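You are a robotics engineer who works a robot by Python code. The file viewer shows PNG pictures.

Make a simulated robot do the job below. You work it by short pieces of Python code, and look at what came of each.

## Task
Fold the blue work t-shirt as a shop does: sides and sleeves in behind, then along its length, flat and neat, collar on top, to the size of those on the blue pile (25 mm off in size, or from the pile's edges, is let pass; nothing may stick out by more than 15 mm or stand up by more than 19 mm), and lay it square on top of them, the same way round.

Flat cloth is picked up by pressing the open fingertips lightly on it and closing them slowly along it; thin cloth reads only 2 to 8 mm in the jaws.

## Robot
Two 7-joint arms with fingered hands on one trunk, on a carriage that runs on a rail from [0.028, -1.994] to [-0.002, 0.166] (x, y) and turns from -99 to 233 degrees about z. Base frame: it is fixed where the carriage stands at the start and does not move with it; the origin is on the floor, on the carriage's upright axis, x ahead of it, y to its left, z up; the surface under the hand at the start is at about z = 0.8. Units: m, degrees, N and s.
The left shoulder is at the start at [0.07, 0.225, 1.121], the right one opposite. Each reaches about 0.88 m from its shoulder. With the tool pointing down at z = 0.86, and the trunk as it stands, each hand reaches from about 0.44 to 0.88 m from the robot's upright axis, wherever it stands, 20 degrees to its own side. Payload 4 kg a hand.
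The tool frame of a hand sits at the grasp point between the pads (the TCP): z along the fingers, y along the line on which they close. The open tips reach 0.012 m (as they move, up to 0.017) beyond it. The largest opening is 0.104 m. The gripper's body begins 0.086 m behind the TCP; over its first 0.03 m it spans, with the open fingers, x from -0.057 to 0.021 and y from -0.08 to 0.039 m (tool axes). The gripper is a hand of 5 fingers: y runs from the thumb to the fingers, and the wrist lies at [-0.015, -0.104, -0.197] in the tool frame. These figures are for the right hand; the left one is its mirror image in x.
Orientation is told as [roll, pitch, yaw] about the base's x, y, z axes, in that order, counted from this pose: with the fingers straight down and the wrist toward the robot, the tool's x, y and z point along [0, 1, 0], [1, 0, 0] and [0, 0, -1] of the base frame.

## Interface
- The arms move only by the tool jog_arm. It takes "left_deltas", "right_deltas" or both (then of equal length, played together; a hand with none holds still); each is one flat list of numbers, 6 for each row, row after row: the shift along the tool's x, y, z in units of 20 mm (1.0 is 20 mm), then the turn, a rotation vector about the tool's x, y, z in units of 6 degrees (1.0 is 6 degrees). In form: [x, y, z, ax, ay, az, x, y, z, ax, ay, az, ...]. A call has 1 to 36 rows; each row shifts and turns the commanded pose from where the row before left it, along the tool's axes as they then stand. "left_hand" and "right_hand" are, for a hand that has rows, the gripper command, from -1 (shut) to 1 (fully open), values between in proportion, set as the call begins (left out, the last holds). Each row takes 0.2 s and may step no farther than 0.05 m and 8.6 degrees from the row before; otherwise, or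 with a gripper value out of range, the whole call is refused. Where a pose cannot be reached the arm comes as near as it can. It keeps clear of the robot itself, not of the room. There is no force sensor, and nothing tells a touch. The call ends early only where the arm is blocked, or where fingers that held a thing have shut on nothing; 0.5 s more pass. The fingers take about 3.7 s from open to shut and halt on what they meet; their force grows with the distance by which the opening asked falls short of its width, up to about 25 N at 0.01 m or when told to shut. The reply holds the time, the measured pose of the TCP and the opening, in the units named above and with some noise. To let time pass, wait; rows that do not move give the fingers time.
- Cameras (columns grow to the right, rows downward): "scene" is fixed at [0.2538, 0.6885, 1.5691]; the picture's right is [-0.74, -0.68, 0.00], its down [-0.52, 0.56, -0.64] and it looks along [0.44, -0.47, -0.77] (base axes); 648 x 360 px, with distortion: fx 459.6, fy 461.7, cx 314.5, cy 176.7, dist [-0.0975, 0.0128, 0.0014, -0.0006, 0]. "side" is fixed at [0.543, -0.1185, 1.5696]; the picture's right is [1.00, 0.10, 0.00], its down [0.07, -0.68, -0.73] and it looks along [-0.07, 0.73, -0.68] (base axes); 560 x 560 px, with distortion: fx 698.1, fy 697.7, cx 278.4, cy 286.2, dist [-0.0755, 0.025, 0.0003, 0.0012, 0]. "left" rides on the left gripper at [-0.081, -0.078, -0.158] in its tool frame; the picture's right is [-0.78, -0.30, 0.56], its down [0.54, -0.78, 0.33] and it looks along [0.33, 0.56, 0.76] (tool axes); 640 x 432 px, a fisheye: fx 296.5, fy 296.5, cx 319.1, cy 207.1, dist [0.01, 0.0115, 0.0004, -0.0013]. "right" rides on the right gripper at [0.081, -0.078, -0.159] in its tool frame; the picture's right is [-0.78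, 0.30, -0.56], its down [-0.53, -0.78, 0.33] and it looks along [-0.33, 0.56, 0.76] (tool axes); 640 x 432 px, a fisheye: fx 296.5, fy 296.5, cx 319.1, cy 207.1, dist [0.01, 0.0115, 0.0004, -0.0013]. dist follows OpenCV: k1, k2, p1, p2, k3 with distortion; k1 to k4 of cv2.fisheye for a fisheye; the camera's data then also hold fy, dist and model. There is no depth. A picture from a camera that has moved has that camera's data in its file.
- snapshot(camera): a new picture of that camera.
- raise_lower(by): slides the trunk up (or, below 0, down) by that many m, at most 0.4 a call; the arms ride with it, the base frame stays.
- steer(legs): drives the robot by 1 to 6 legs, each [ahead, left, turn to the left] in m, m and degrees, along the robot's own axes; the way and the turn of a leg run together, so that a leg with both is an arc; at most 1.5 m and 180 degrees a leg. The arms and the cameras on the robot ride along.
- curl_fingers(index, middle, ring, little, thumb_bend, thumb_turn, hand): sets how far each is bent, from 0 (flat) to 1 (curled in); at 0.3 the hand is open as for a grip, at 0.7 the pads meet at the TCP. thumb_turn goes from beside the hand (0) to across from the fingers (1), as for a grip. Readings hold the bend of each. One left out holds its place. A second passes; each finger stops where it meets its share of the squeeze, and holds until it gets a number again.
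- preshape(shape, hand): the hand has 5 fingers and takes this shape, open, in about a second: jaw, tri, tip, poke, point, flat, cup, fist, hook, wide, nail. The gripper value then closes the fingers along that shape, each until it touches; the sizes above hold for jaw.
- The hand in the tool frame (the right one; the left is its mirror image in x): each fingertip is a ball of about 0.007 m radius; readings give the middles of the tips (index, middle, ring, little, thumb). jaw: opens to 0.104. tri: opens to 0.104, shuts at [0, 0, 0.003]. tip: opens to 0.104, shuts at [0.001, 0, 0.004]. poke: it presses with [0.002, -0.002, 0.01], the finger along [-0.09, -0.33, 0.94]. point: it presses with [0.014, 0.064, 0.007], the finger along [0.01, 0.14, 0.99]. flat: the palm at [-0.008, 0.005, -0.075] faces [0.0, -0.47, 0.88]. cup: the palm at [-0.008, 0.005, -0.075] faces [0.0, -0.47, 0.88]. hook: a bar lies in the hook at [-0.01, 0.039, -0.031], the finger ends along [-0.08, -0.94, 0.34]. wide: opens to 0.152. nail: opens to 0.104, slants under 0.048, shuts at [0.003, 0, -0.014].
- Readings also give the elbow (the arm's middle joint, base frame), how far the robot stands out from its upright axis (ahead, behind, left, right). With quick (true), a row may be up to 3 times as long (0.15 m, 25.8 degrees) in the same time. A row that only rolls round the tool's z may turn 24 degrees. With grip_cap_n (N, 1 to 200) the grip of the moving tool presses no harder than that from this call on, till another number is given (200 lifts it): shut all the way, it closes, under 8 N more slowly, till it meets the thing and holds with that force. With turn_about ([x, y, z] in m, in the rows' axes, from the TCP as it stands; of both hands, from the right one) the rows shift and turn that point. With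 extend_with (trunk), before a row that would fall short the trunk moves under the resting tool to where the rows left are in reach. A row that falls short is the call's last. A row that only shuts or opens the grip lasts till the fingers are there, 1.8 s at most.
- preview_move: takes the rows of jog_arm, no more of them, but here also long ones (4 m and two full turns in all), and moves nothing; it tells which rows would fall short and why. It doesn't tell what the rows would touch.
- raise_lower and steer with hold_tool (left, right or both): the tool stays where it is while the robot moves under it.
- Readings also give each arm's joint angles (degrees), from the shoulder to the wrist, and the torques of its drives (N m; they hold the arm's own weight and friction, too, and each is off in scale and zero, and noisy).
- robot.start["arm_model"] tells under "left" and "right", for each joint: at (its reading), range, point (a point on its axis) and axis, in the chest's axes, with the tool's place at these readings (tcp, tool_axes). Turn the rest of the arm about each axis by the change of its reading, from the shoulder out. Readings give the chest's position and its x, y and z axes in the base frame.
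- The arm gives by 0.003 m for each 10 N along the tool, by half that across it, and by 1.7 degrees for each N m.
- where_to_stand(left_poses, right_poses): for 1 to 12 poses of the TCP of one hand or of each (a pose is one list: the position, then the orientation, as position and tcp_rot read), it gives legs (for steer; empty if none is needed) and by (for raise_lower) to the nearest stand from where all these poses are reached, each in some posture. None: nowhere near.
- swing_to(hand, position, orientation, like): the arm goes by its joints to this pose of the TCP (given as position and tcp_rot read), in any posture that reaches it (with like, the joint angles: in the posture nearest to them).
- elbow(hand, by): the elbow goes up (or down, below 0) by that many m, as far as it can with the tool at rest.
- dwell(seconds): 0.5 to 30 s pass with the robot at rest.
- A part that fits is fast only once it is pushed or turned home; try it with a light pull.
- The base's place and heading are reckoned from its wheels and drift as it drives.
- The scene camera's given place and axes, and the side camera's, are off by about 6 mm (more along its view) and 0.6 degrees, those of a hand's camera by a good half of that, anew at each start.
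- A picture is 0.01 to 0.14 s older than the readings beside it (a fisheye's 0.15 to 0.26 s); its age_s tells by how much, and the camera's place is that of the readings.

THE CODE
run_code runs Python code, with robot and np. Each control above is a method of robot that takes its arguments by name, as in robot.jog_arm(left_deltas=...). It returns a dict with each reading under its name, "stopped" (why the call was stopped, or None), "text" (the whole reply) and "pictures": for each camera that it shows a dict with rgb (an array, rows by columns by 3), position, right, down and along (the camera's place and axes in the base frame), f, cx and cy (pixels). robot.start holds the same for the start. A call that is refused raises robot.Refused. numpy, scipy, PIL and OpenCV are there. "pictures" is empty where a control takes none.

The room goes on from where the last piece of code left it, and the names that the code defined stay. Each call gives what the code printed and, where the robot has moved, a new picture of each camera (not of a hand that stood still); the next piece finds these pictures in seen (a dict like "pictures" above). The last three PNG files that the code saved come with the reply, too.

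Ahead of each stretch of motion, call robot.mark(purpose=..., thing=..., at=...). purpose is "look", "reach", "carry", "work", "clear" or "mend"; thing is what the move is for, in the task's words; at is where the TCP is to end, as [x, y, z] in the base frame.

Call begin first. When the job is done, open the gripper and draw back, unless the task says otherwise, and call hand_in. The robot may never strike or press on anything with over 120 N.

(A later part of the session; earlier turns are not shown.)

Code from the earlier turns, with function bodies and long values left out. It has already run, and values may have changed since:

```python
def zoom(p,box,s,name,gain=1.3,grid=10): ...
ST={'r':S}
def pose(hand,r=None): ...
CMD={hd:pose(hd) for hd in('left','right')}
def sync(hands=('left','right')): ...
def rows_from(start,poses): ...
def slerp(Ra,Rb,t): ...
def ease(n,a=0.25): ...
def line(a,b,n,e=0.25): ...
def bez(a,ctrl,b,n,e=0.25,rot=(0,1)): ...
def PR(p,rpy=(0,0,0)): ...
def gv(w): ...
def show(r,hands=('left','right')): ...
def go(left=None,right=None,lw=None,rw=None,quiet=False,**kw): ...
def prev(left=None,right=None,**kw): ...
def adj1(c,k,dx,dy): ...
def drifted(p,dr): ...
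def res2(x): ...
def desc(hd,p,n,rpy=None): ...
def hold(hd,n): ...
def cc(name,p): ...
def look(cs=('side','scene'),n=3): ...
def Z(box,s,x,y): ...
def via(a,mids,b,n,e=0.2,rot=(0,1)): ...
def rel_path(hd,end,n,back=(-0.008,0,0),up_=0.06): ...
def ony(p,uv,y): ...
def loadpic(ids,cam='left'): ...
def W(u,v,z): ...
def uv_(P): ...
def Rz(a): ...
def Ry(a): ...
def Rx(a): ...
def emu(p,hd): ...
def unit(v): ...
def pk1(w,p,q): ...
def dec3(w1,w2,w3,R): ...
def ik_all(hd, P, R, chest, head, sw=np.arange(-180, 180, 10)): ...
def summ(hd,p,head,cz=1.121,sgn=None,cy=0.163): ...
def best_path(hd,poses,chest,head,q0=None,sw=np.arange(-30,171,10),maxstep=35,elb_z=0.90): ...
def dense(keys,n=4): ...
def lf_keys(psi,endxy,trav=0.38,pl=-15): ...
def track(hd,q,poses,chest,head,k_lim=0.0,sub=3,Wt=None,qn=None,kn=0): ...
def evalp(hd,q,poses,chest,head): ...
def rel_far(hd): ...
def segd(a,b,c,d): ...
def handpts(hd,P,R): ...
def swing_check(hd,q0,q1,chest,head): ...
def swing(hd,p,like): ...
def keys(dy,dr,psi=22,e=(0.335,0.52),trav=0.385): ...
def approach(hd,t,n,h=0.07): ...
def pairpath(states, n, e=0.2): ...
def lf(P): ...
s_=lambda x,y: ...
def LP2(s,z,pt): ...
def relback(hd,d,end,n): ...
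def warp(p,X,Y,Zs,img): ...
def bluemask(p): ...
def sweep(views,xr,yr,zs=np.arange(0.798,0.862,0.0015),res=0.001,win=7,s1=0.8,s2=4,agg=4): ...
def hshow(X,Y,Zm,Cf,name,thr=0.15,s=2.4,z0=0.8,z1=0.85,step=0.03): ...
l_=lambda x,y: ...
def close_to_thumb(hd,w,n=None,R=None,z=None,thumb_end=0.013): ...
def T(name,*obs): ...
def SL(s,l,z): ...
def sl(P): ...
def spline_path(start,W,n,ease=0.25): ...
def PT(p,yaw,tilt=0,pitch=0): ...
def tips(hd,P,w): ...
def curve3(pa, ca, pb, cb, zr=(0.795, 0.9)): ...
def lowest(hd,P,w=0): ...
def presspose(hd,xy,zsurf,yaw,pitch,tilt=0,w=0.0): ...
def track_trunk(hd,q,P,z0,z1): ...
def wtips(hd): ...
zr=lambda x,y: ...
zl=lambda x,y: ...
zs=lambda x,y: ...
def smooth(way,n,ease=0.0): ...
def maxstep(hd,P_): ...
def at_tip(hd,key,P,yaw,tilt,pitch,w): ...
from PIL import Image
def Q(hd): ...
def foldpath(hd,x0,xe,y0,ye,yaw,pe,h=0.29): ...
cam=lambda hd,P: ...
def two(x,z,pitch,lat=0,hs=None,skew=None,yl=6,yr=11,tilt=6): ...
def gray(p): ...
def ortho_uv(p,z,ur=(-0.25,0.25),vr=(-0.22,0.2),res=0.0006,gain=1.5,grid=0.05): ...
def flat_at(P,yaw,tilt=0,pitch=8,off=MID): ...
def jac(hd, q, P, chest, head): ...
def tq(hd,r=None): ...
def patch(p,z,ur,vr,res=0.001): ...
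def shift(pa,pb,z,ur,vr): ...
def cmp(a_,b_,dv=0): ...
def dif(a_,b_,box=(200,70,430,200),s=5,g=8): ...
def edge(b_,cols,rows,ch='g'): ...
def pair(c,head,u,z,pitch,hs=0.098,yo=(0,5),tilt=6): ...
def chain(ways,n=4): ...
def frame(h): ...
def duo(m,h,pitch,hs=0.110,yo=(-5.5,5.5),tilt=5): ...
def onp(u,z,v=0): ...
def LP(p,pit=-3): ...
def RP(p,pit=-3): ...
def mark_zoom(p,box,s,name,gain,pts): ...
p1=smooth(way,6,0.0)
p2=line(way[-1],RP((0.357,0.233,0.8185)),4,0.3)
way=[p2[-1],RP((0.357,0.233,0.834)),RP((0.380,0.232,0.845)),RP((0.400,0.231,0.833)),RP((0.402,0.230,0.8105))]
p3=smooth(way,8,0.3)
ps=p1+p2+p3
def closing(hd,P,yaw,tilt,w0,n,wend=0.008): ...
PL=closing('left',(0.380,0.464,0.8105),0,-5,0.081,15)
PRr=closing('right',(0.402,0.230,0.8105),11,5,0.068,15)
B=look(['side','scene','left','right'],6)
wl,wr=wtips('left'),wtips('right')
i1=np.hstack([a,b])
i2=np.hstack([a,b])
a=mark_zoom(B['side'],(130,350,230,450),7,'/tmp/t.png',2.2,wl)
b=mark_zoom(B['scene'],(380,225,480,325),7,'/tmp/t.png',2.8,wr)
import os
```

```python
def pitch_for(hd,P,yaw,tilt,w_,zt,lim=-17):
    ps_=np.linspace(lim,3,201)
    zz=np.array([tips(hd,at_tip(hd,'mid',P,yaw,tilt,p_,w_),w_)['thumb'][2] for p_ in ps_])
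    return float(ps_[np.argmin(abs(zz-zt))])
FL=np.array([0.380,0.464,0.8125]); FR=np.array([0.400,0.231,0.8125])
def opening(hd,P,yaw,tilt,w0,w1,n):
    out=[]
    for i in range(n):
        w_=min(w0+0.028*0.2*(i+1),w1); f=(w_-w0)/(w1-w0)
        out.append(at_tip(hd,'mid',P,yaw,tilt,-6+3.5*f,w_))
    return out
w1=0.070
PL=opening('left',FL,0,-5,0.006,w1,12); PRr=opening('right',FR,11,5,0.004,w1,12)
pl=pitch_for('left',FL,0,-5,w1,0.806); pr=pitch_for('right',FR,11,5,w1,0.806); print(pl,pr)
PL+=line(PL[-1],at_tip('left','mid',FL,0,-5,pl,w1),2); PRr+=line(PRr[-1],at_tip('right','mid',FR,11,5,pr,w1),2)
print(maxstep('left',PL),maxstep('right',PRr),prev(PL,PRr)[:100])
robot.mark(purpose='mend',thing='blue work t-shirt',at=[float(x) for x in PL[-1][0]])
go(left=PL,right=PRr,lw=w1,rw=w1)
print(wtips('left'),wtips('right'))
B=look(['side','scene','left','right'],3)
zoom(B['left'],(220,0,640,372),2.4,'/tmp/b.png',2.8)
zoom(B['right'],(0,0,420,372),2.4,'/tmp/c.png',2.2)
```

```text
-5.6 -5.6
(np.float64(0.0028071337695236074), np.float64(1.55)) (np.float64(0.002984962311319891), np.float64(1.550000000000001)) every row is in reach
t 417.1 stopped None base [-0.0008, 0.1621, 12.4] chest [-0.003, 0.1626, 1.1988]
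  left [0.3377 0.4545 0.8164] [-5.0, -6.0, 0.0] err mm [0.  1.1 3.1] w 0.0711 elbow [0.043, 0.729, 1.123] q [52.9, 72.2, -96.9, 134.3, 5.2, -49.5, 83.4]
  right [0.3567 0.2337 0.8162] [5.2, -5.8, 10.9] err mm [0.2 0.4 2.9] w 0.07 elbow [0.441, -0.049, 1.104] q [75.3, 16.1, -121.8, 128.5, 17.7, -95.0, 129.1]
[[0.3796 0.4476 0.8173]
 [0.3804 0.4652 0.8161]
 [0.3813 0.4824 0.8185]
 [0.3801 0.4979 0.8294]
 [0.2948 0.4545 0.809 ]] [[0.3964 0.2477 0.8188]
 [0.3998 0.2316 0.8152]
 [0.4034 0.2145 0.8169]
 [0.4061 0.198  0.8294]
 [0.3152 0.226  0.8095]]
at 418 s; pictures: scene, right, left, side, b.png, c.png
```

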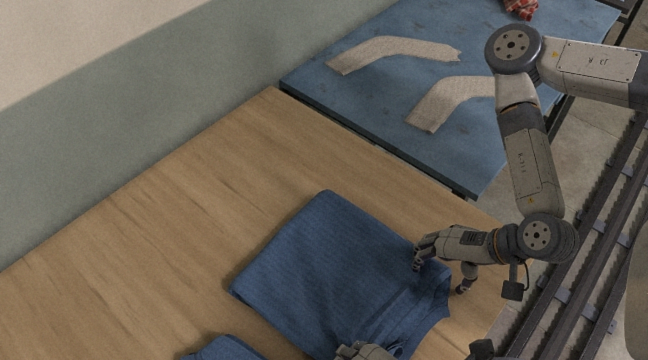

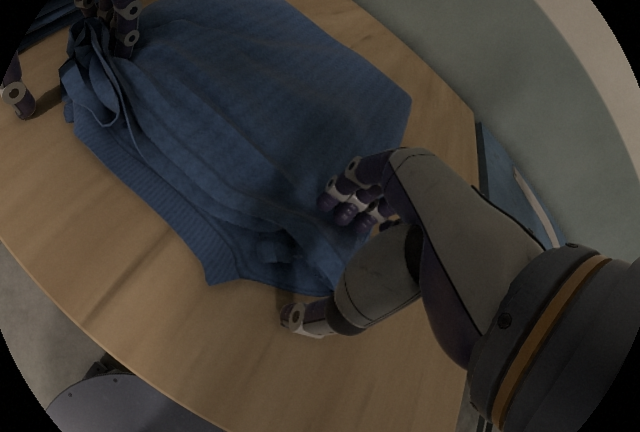

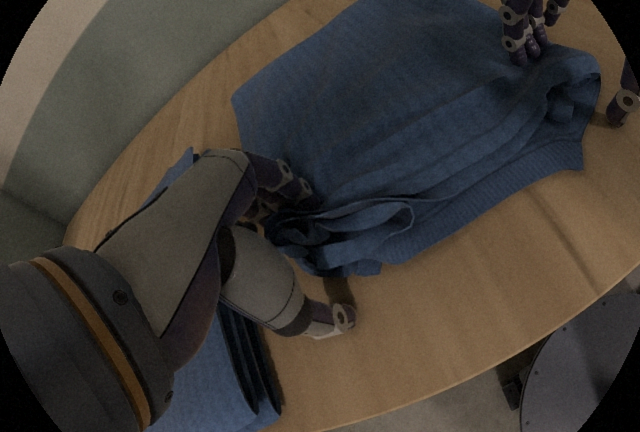

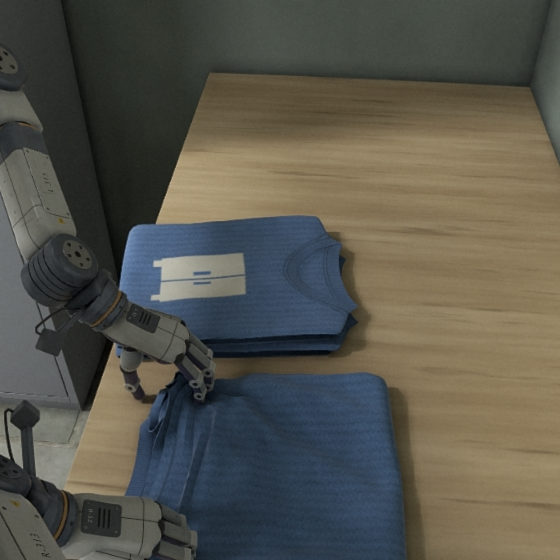

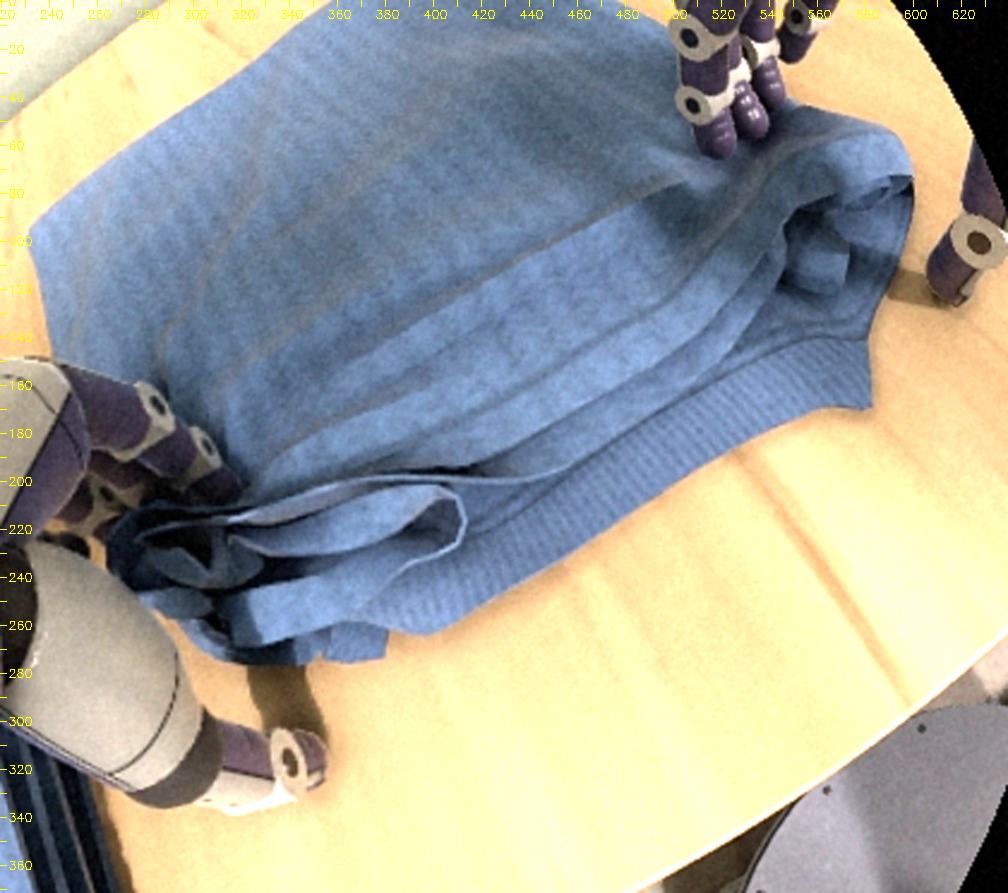

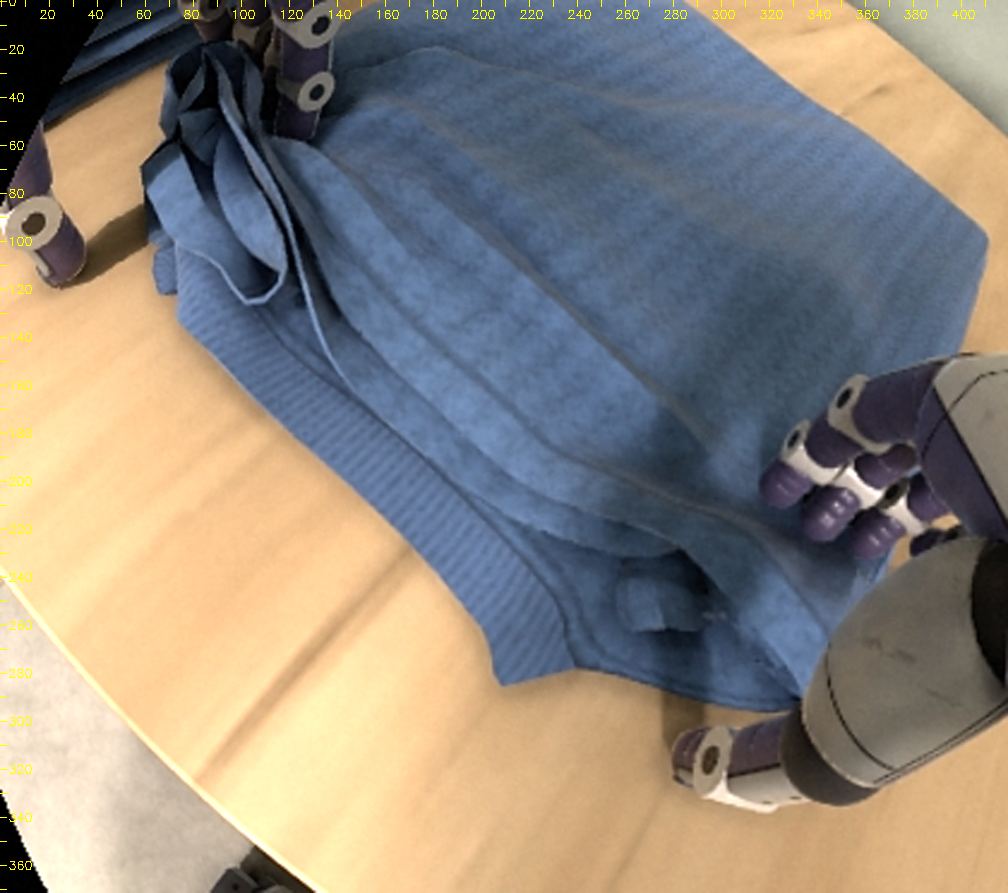

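```python
def closing2(hd,P,yaw,tilt,w0,n,wend=0.010,zt=0.8055):
    out=[]
    for i in range(n):
        w_=max(w0-0.028*0.2*(i+1),wend)
        out.append(at_tip(hd,'mid',P,yaw,tilt,pitch_for(hd,P,yaw,tilt,w_,zt,-16),w_))
    return out
PL=closing2('left',FL,0,-5,w1,14); PRr=closing2('right',FR,11,5,w1,14)
print(maxstep('left',PL),maxstep('right',PRr),prev(PL,PRr)[:200])
print([tips('right',p_,max(w1-0.0056*(i+1),0.01))['thumb'][[0,2]].tolist() for i,p_ in enumerate(PRr)])
robot.mark(purpose='work',thing='blue work t-shirt',at=[float(x) for x in PL[-1][0]])
go(left=PL,right=PRr,lw=0,rw=0)
print(wtips('left'),wtips('right'),ST['r']['left_fingertips'],ST['r']['right_fingertips'])
B=look(['side','scene','left','right'],4)
zoom(B['left'],(260,0,640,330),3,'/tmp/b.png',2.8)
zoom(B['right'],(0,0,380,330),3,'/tmp/c.png',2.2)
```

```text
(np.float64(0.0028160255680657774), np.float64(1.9949999999999972)) (np.float64(0.002863564212655244), np.float64(1.9949999999999988)) every row is in reach
[[0.3193, 0.8054], [0.3248, 0.8054], [0.3303, 0.8054], [0.3359, 0.8054], [0.3414, 0.8055], [0.3469, 0.8055], [0.3525, 0.8055], [0.358, 0.8055], [0.3636, 0.8055], [0.3691, 0.8061], [0.3728, 0.8072], [0.3728, 0.8072], [0.3728, 0.8072], [0.3728, 0.8072]]
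t 421.1 stopped None base [-0.0008, 0.1621, 12.4] chest [-0.0032, 0.1623, 1.1999]
  left [0.3668 0.453  0.8188] [-5.0, -16.2, 0.0] err mm [-0.3 -0.4  4.9] w 0.0048 elbow [0.046, 0.725, 1.111] q [48.9, 70.3, -96.4, 131.3, -12.8, -47.8, 93.9]
  right [0.3835 0.2396 0.8177] [5.1, -15.3, 11.0] err mm [-1.8  0.6  3.8] w 0.0116 elbow [0.44, -0.039, 1.101] q [74.8, 14.2, -125.5, 125.6, 8.7, -98.8, 130.5]
[[0.371  0.4474 0.8163]
 [0.374  0.4631 0.8153]
 [0.3676 0.4811 0.8155]
 [0.4045 0.4966 0.8388]
 [0.3524 0.4518 0.8117]] [[0.3788 0.2444 0.8157]
 [0.3837 0.2303 0.8147]
 [0.3894 0.2141 0.8162]
 [0.4286 0.2043 0.8367]
 [0.3618 0.2377 0.8104]] [[-0.0053, 0.0033, 0.004], [0.0105, 0.0059, 0.0045], [0.0283, -0.0001, 0.0009], [0.0427, 0.0418, -0.0124], [-0.001, -0.0158, 0.0029]] [[0.0055, -0.0041, 0.0014], [-0.0094, -0.0023, 0.0017], [-0.0262, 0.0005, -0.0006], [-0.0423, 0.0412, -0.0122], [0.0021, -0.0228, 0.0015]]
at 427 s; pictures: scene, right, left, side, b.png, c.png
```

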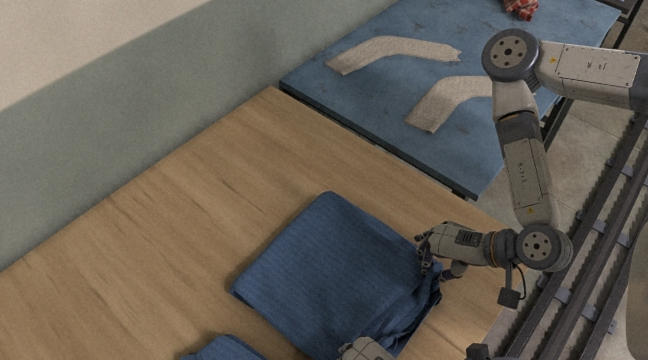

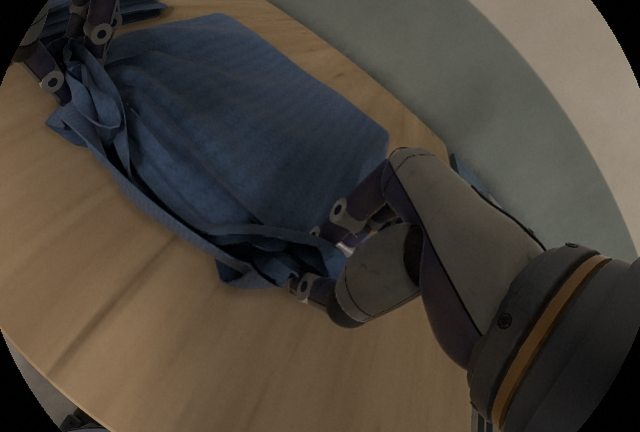

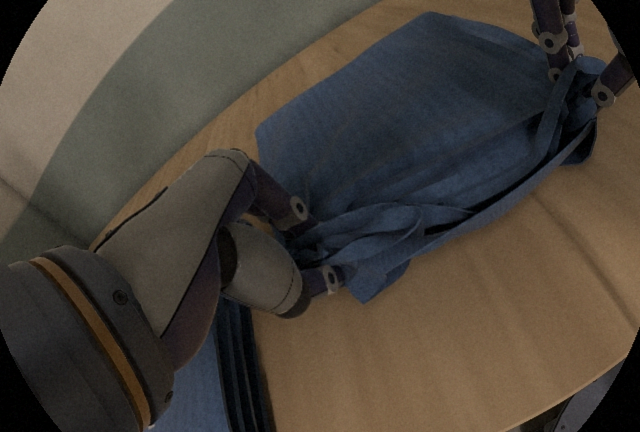

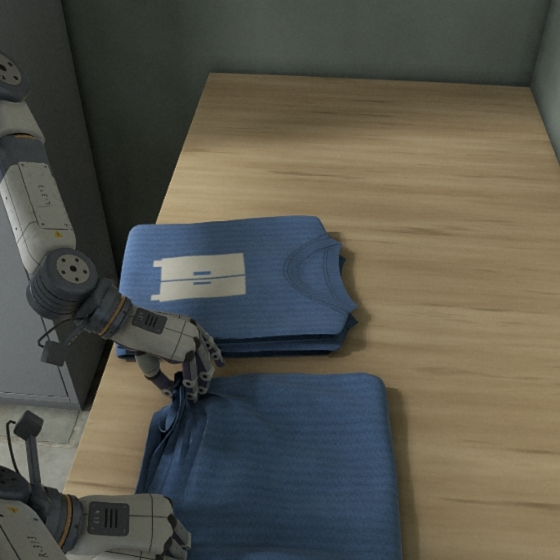

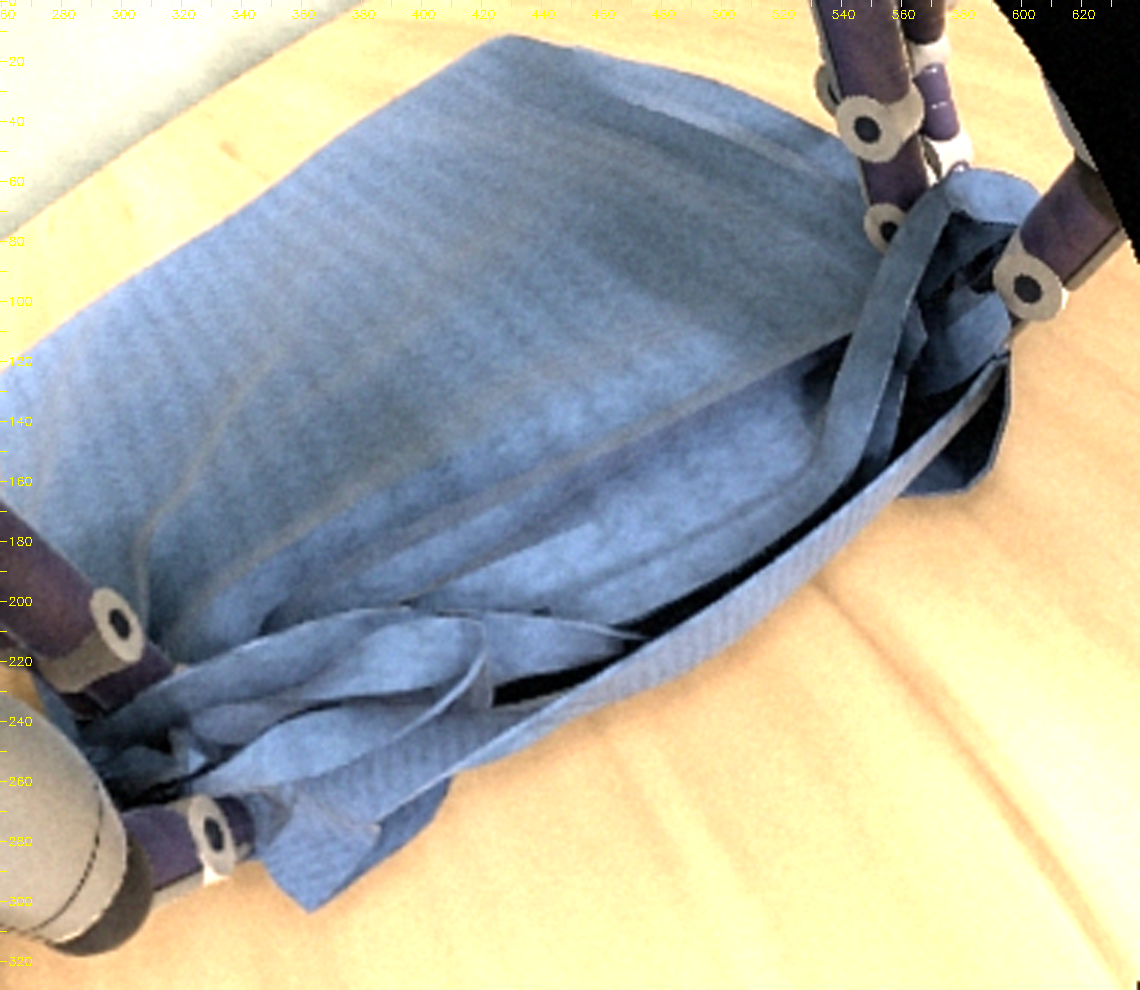

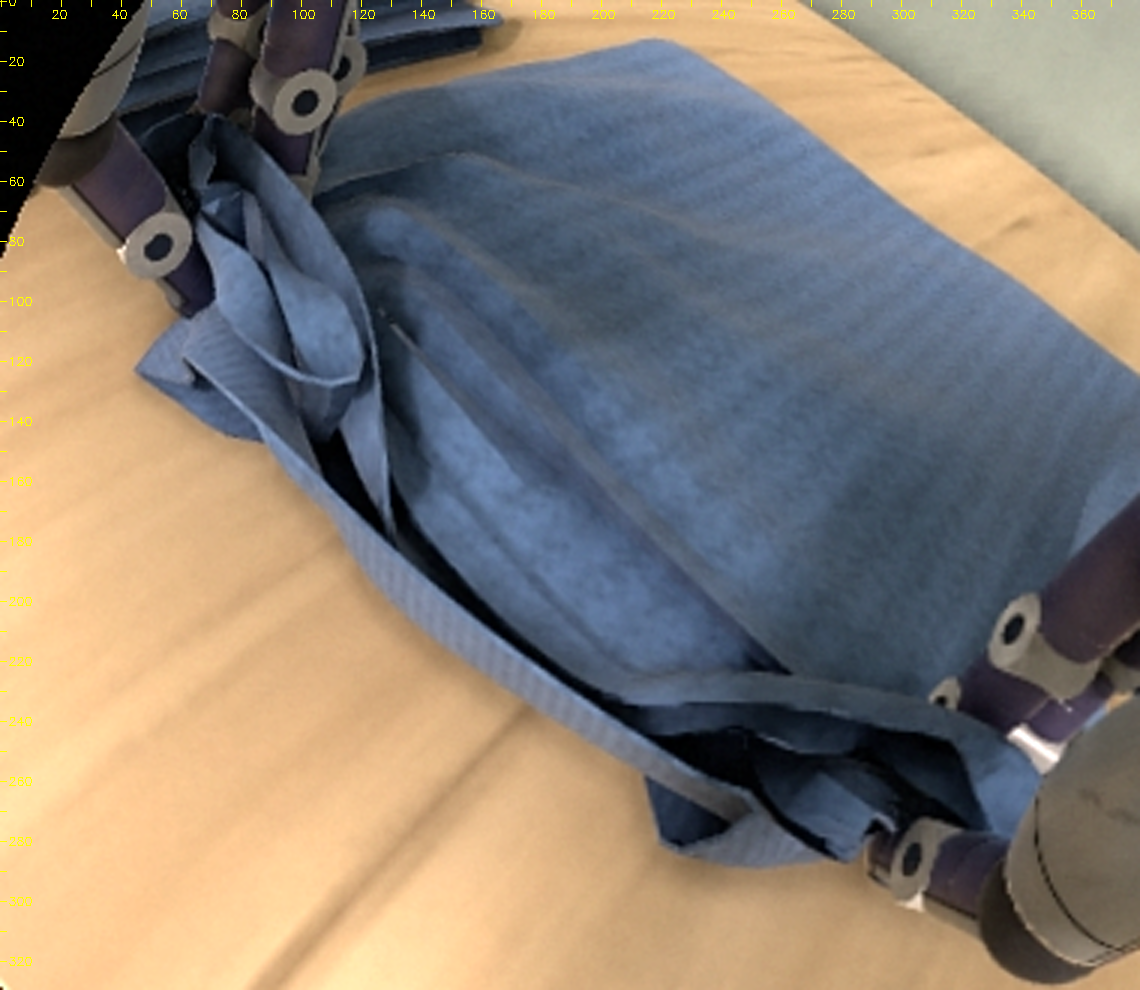

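```python
cl,cr=CMD['left'],CMD['right']; print(cl[0],cr[0])
eL_=PT((0.385,0.456,0.89),0,-5,-9); eR_=PT((0.405,0.240,0.89),11,5,-9)
PL=bez(cl,[cl[0]+[0.002,0,0.04]],eL_,8,0.6); PRr=bez(cr,[cr[0]+[0.002,0,0.04]],eR_,8,0.6)
print(maxstep('left',PL),maxstep('right',PRr),prev(PL,PRr)[:200])
robot.mark(purpose='carry',thing='blue work t-shirt',at=[float(x) for x in PL[-1][0]])
go(left=PL,right=PRr)
print(ST['r']['left_fingertips'],ST['r']['right_fingertips'])
B=look(['side','scene','left','right'],4)
zoom(B['left'],(260,0,640,360),3,'/tmp/b.png',2.8)
zoom(B['right'],(0,0,380,360),3,'/tmp/c.png',2.2)
```

```text
[0.3671 0.4534 0.8139] [0.3853 0.239  0.8139]
(np.float64(0.015557470321135948), np.float64(1.384510869565218)) (np.float64(0.0156541055074589), np.float64(1.3845108695652193)) every row is in reach
t 431.6 stopped None base [-0.0008, 0.1621, 12.4] chest [-0.0027, 0.163, 1.1995]
  left [0.3851 0.4573 0.8911] [-5.0, -9.0, -0.1] err mm [0.1 1.3 1.1] w 0.0003 elbow [0.056, 0.732, 1.145] q [64.2, 72.3, -92.4, 136.2, 21.1, -52.1, 75.5]
  right [0.4047 0.2396 0.8905] [5.0, -9.2, 11.1] err mm [-0.3 -0.4  0.5] w 0.0031 elbow [0.451, -0.072, 1.159] q [84.4, 20.5, -114.2, 131.4, 25.4, -93.7, 122.5]
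[[-0.0077, 0.0029, 0.0036], [0.008, 0.0039, 0.0055], [0.0283, -0.0001, 0.0009], [0.0422, 0.0385, -0.0113], [-0.0032, -0.0144, 0.0025]] [[0.0056, -0.003, 0.0018], [-0.0105, -0.0029, 0.0028], [-0.0266, 0.0003, 0.0009], [-0.0435, 0.0409, -0.0121], [0.0009, -0.0212, 0.002]]
at 432 s; pictures: scene, right, left, side, b.png, c.png
```

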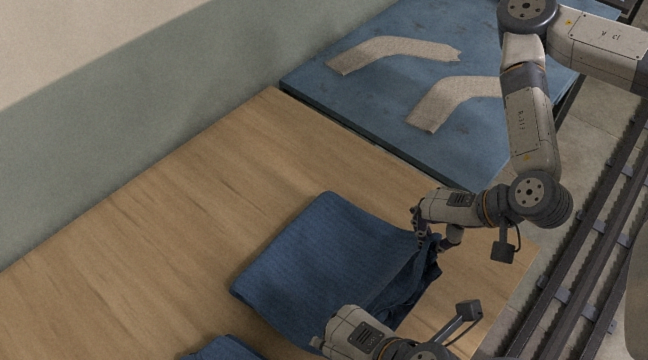

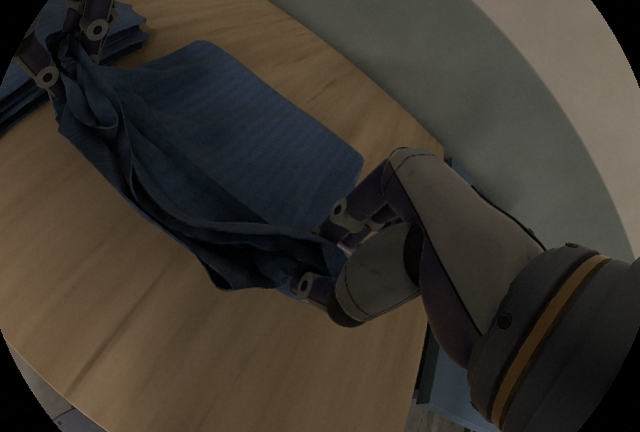

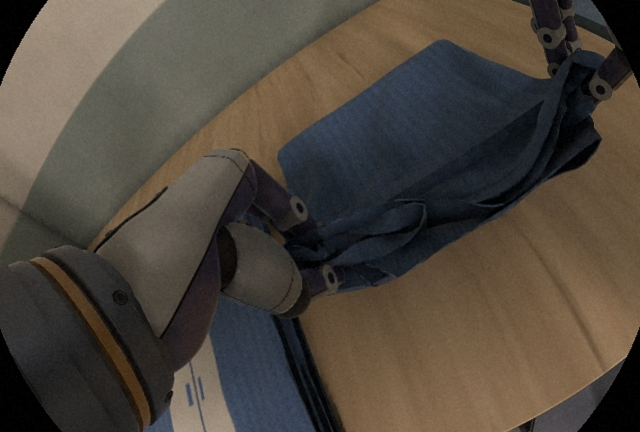

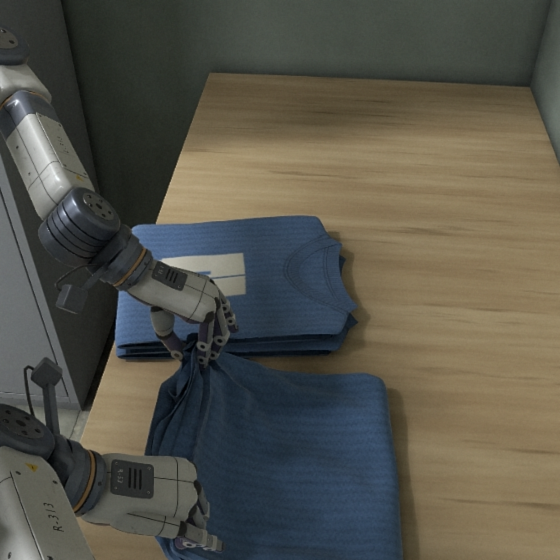

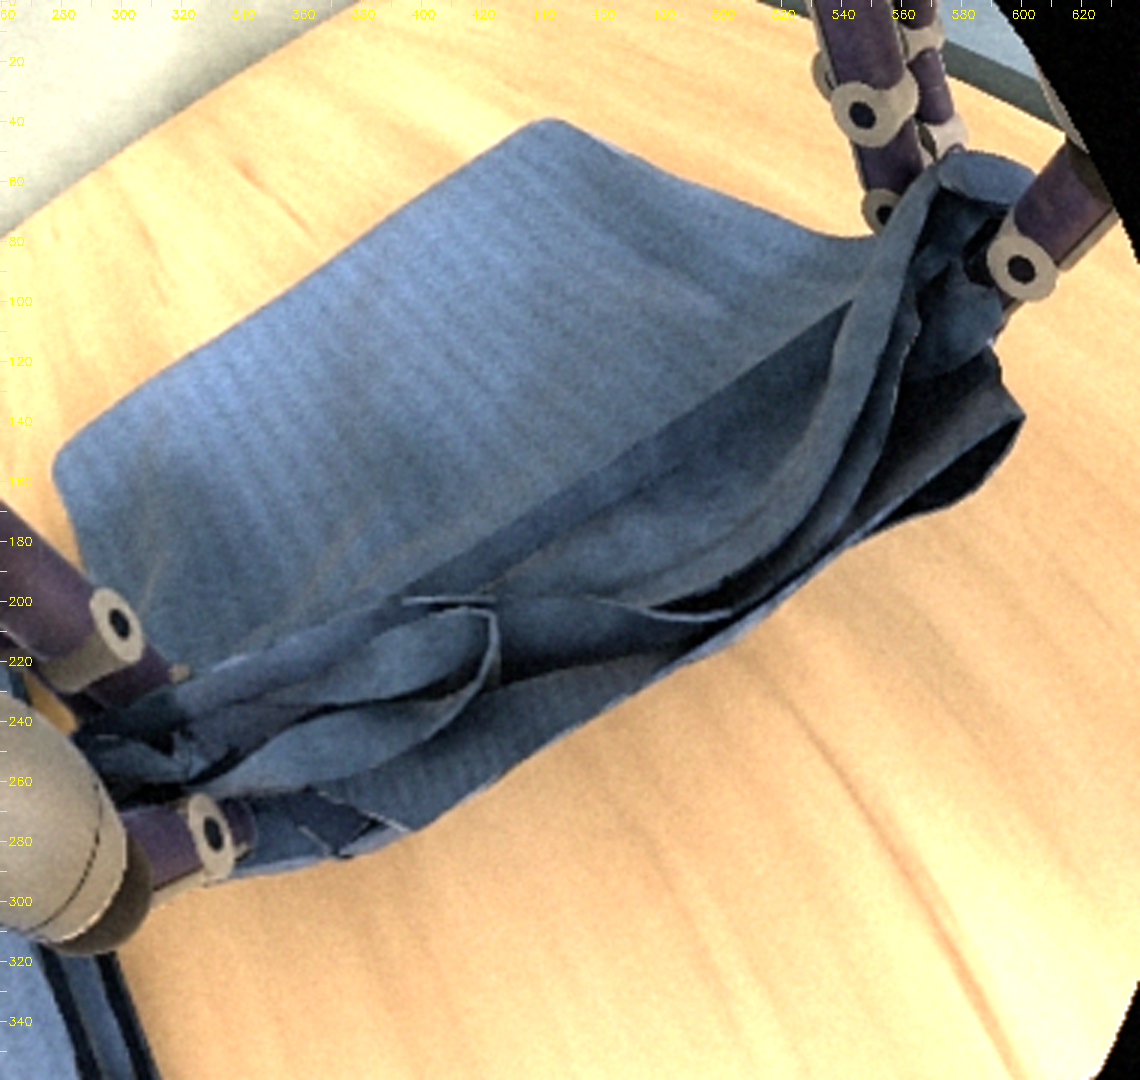

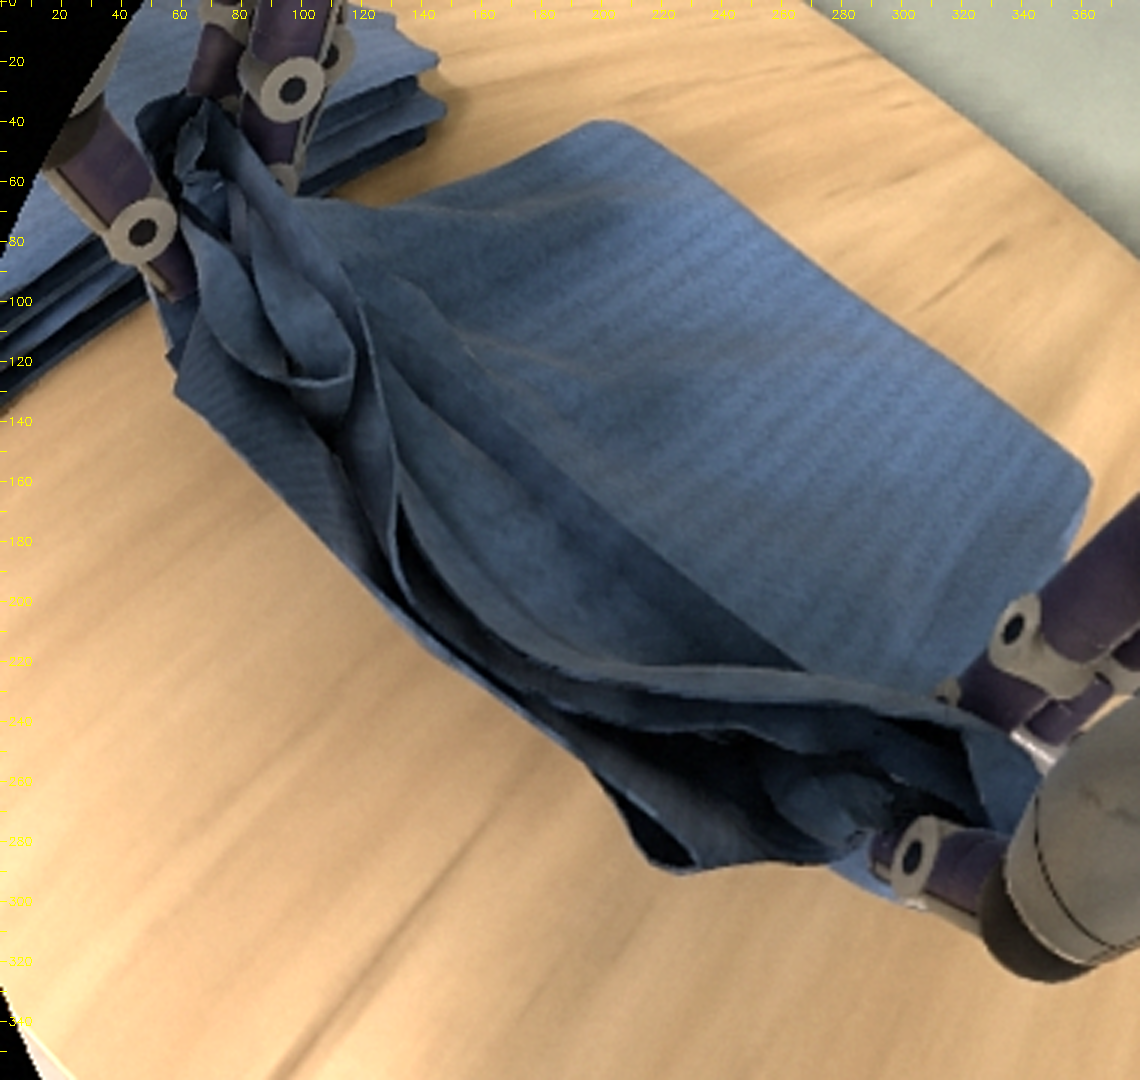

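```python
T('R collar tip',('left',(600,138)),('right',(229,289)))
T('L collar tip',('left',(396,277)),('right',(58,130)))
T('collar mid',('left',(500,214)),('right',(140,212)))
print(wtips('left')[4],wtips('right')[4])
wl,wr=wtips('left'),wtips('right')
a=mark_zoom(B['side'],(120,310,260,480),5,'/tmp/t.png',2.4,wl); b=mark_zoom(B['scene'],(340,180,480,350),5,'/tmp/t.png',3.2,wr)
Image.fromarray(np.hstack([a,b])).save('/tmp/c.png'); os.remove('/tmp/t.png')
```

```text
R collar tip (array([0.34909465, 0.27673675, 0.90134127]), [0.0004, 0.0004])
L collar tip (array([0.35273597, 0.42071613, 0.88749355]), [0.0008, 0.0008])
collar mid (array([0.36179947, 0.34677533, 0.87025429]), [0.0006, 0.0006])
[0.3712 0.4539 0.8867] [0.3843 0.2367 0.8852]
at 432 s; pictures: c.png
```

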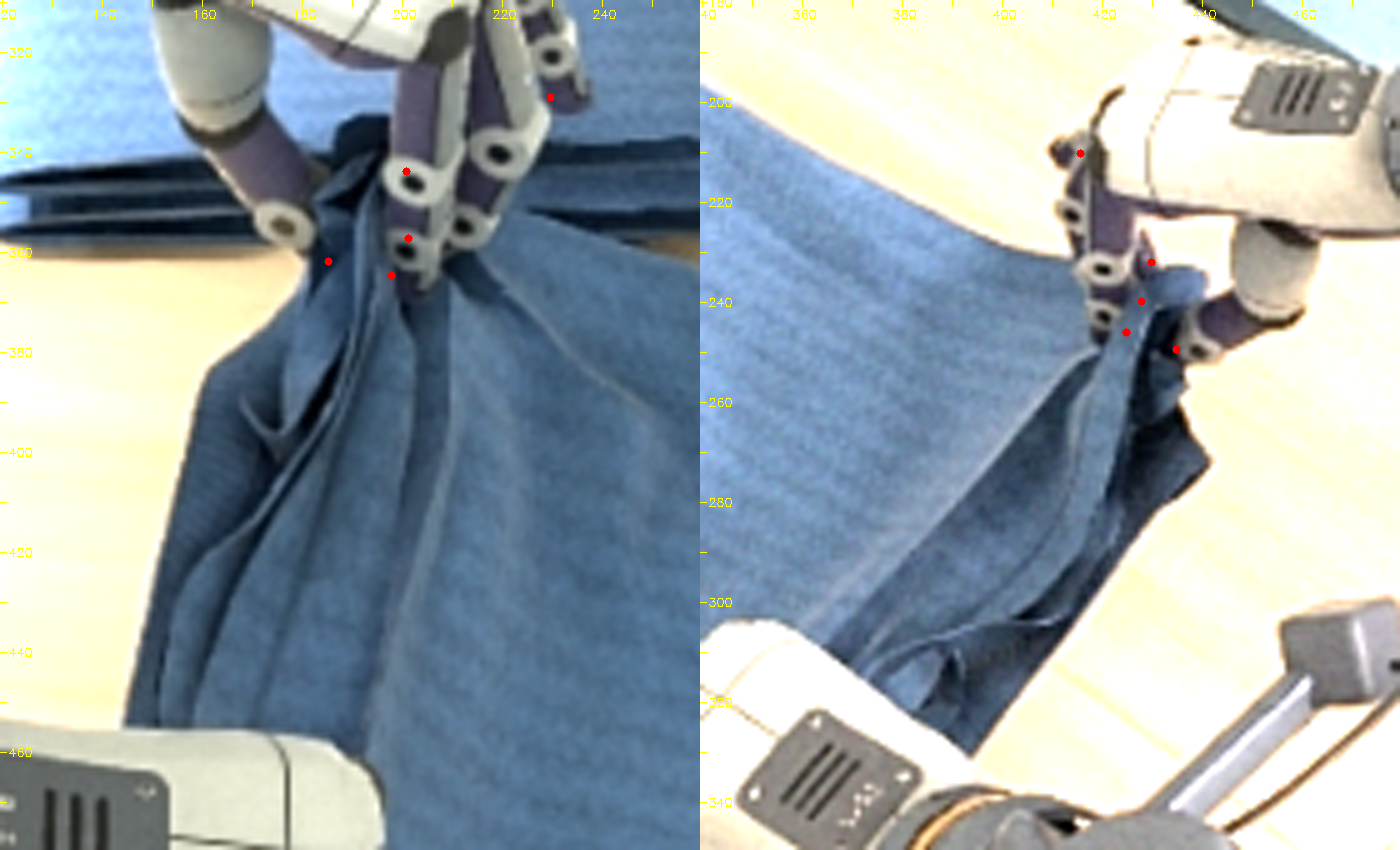

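```python
cl,cr=CMD['left'],CMD['right']
eL_=PT((0.465,0.464,1.03),0,-5,-5); eR_=PT((0.487,0.248,1.03),11,5,-5)
PL=bez(cl,[cl[0]+[0.025,0.002,0.08]],eL_,14,0.7); PRr=bez(cr,[cr[0]+[0.026,0.002,0.08]],eR_,14,0.7)
print(maxstep('left',PL),maxstep('right',PRr),prev(PL,PRr)[:200])
robot.mark(purpose='carry',thing='blue work t-shirt',at=[float(x) for x in PL[-1][0]])
go(left=PL,right=PRr)
print(ST['r']['left_fingertips'],ST['r']['right_fingertips'])
B=look(['side','scene','left','right'],4)
zoom(B['left'],(260,0,640,360),3,'/tmp/b.png',2.8)
zoom(B['right'],(0,0,380,360),3,'/tmp/c.png',2.2)
zoom(B['scene'],(200,100,480,360),4,'/tmp/a.png',2.8)
```

```text
(np.float64(0.019085400052302734), np.float64(0.4690211413906885)) (np.float64(0.019201933028435477), np.float64(0.46902114139068773)) every row is in reach
t 434.9 stopped None base [-0.0008, 0.1622, 12.4] chest [-0.0026, 0.1631, 1.1988]
  left [0.4651 0.4652 1.0309] [-5.0, -4.9, 0.0] err mm [0.1 1.2 0.9] w 0.0003 elbow [0.118, 0.723, 1.191] q [86.4, 63.6, -82.3, 124.7, 60.9, -64.3, 55.9]
  right [0.487  0.2482 1.0298] [5.0, -4.9, 11.1] err mm [ 0.   0.2 -0.2] w 0.0029 elbow [0.442, -0.118, 1.251] q [100.3, 28.6, -97.3, 122.9, 53.8, -84.1, 101.2]
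[[-0.0077, 0.0029, 0.0036], [0.008, 0.0039, 0.0055], [0.0283, -0.0001, 0.0009], [0.0422, 0.0385, -0.0113], [-0.0032, -0.0163, 0.0029]] [[0.0056, -0.003, 0.0018], [-0.0105, -0.0029, 0.0028], [-0.0266, 0.0003, 0.0009], [-0.0435, 0.0409, -0.0121], [0.0009, -0.0212, 0.002]]
at 436 s; pictures: scene, right, left, side, b.png, c.png, a.png
```

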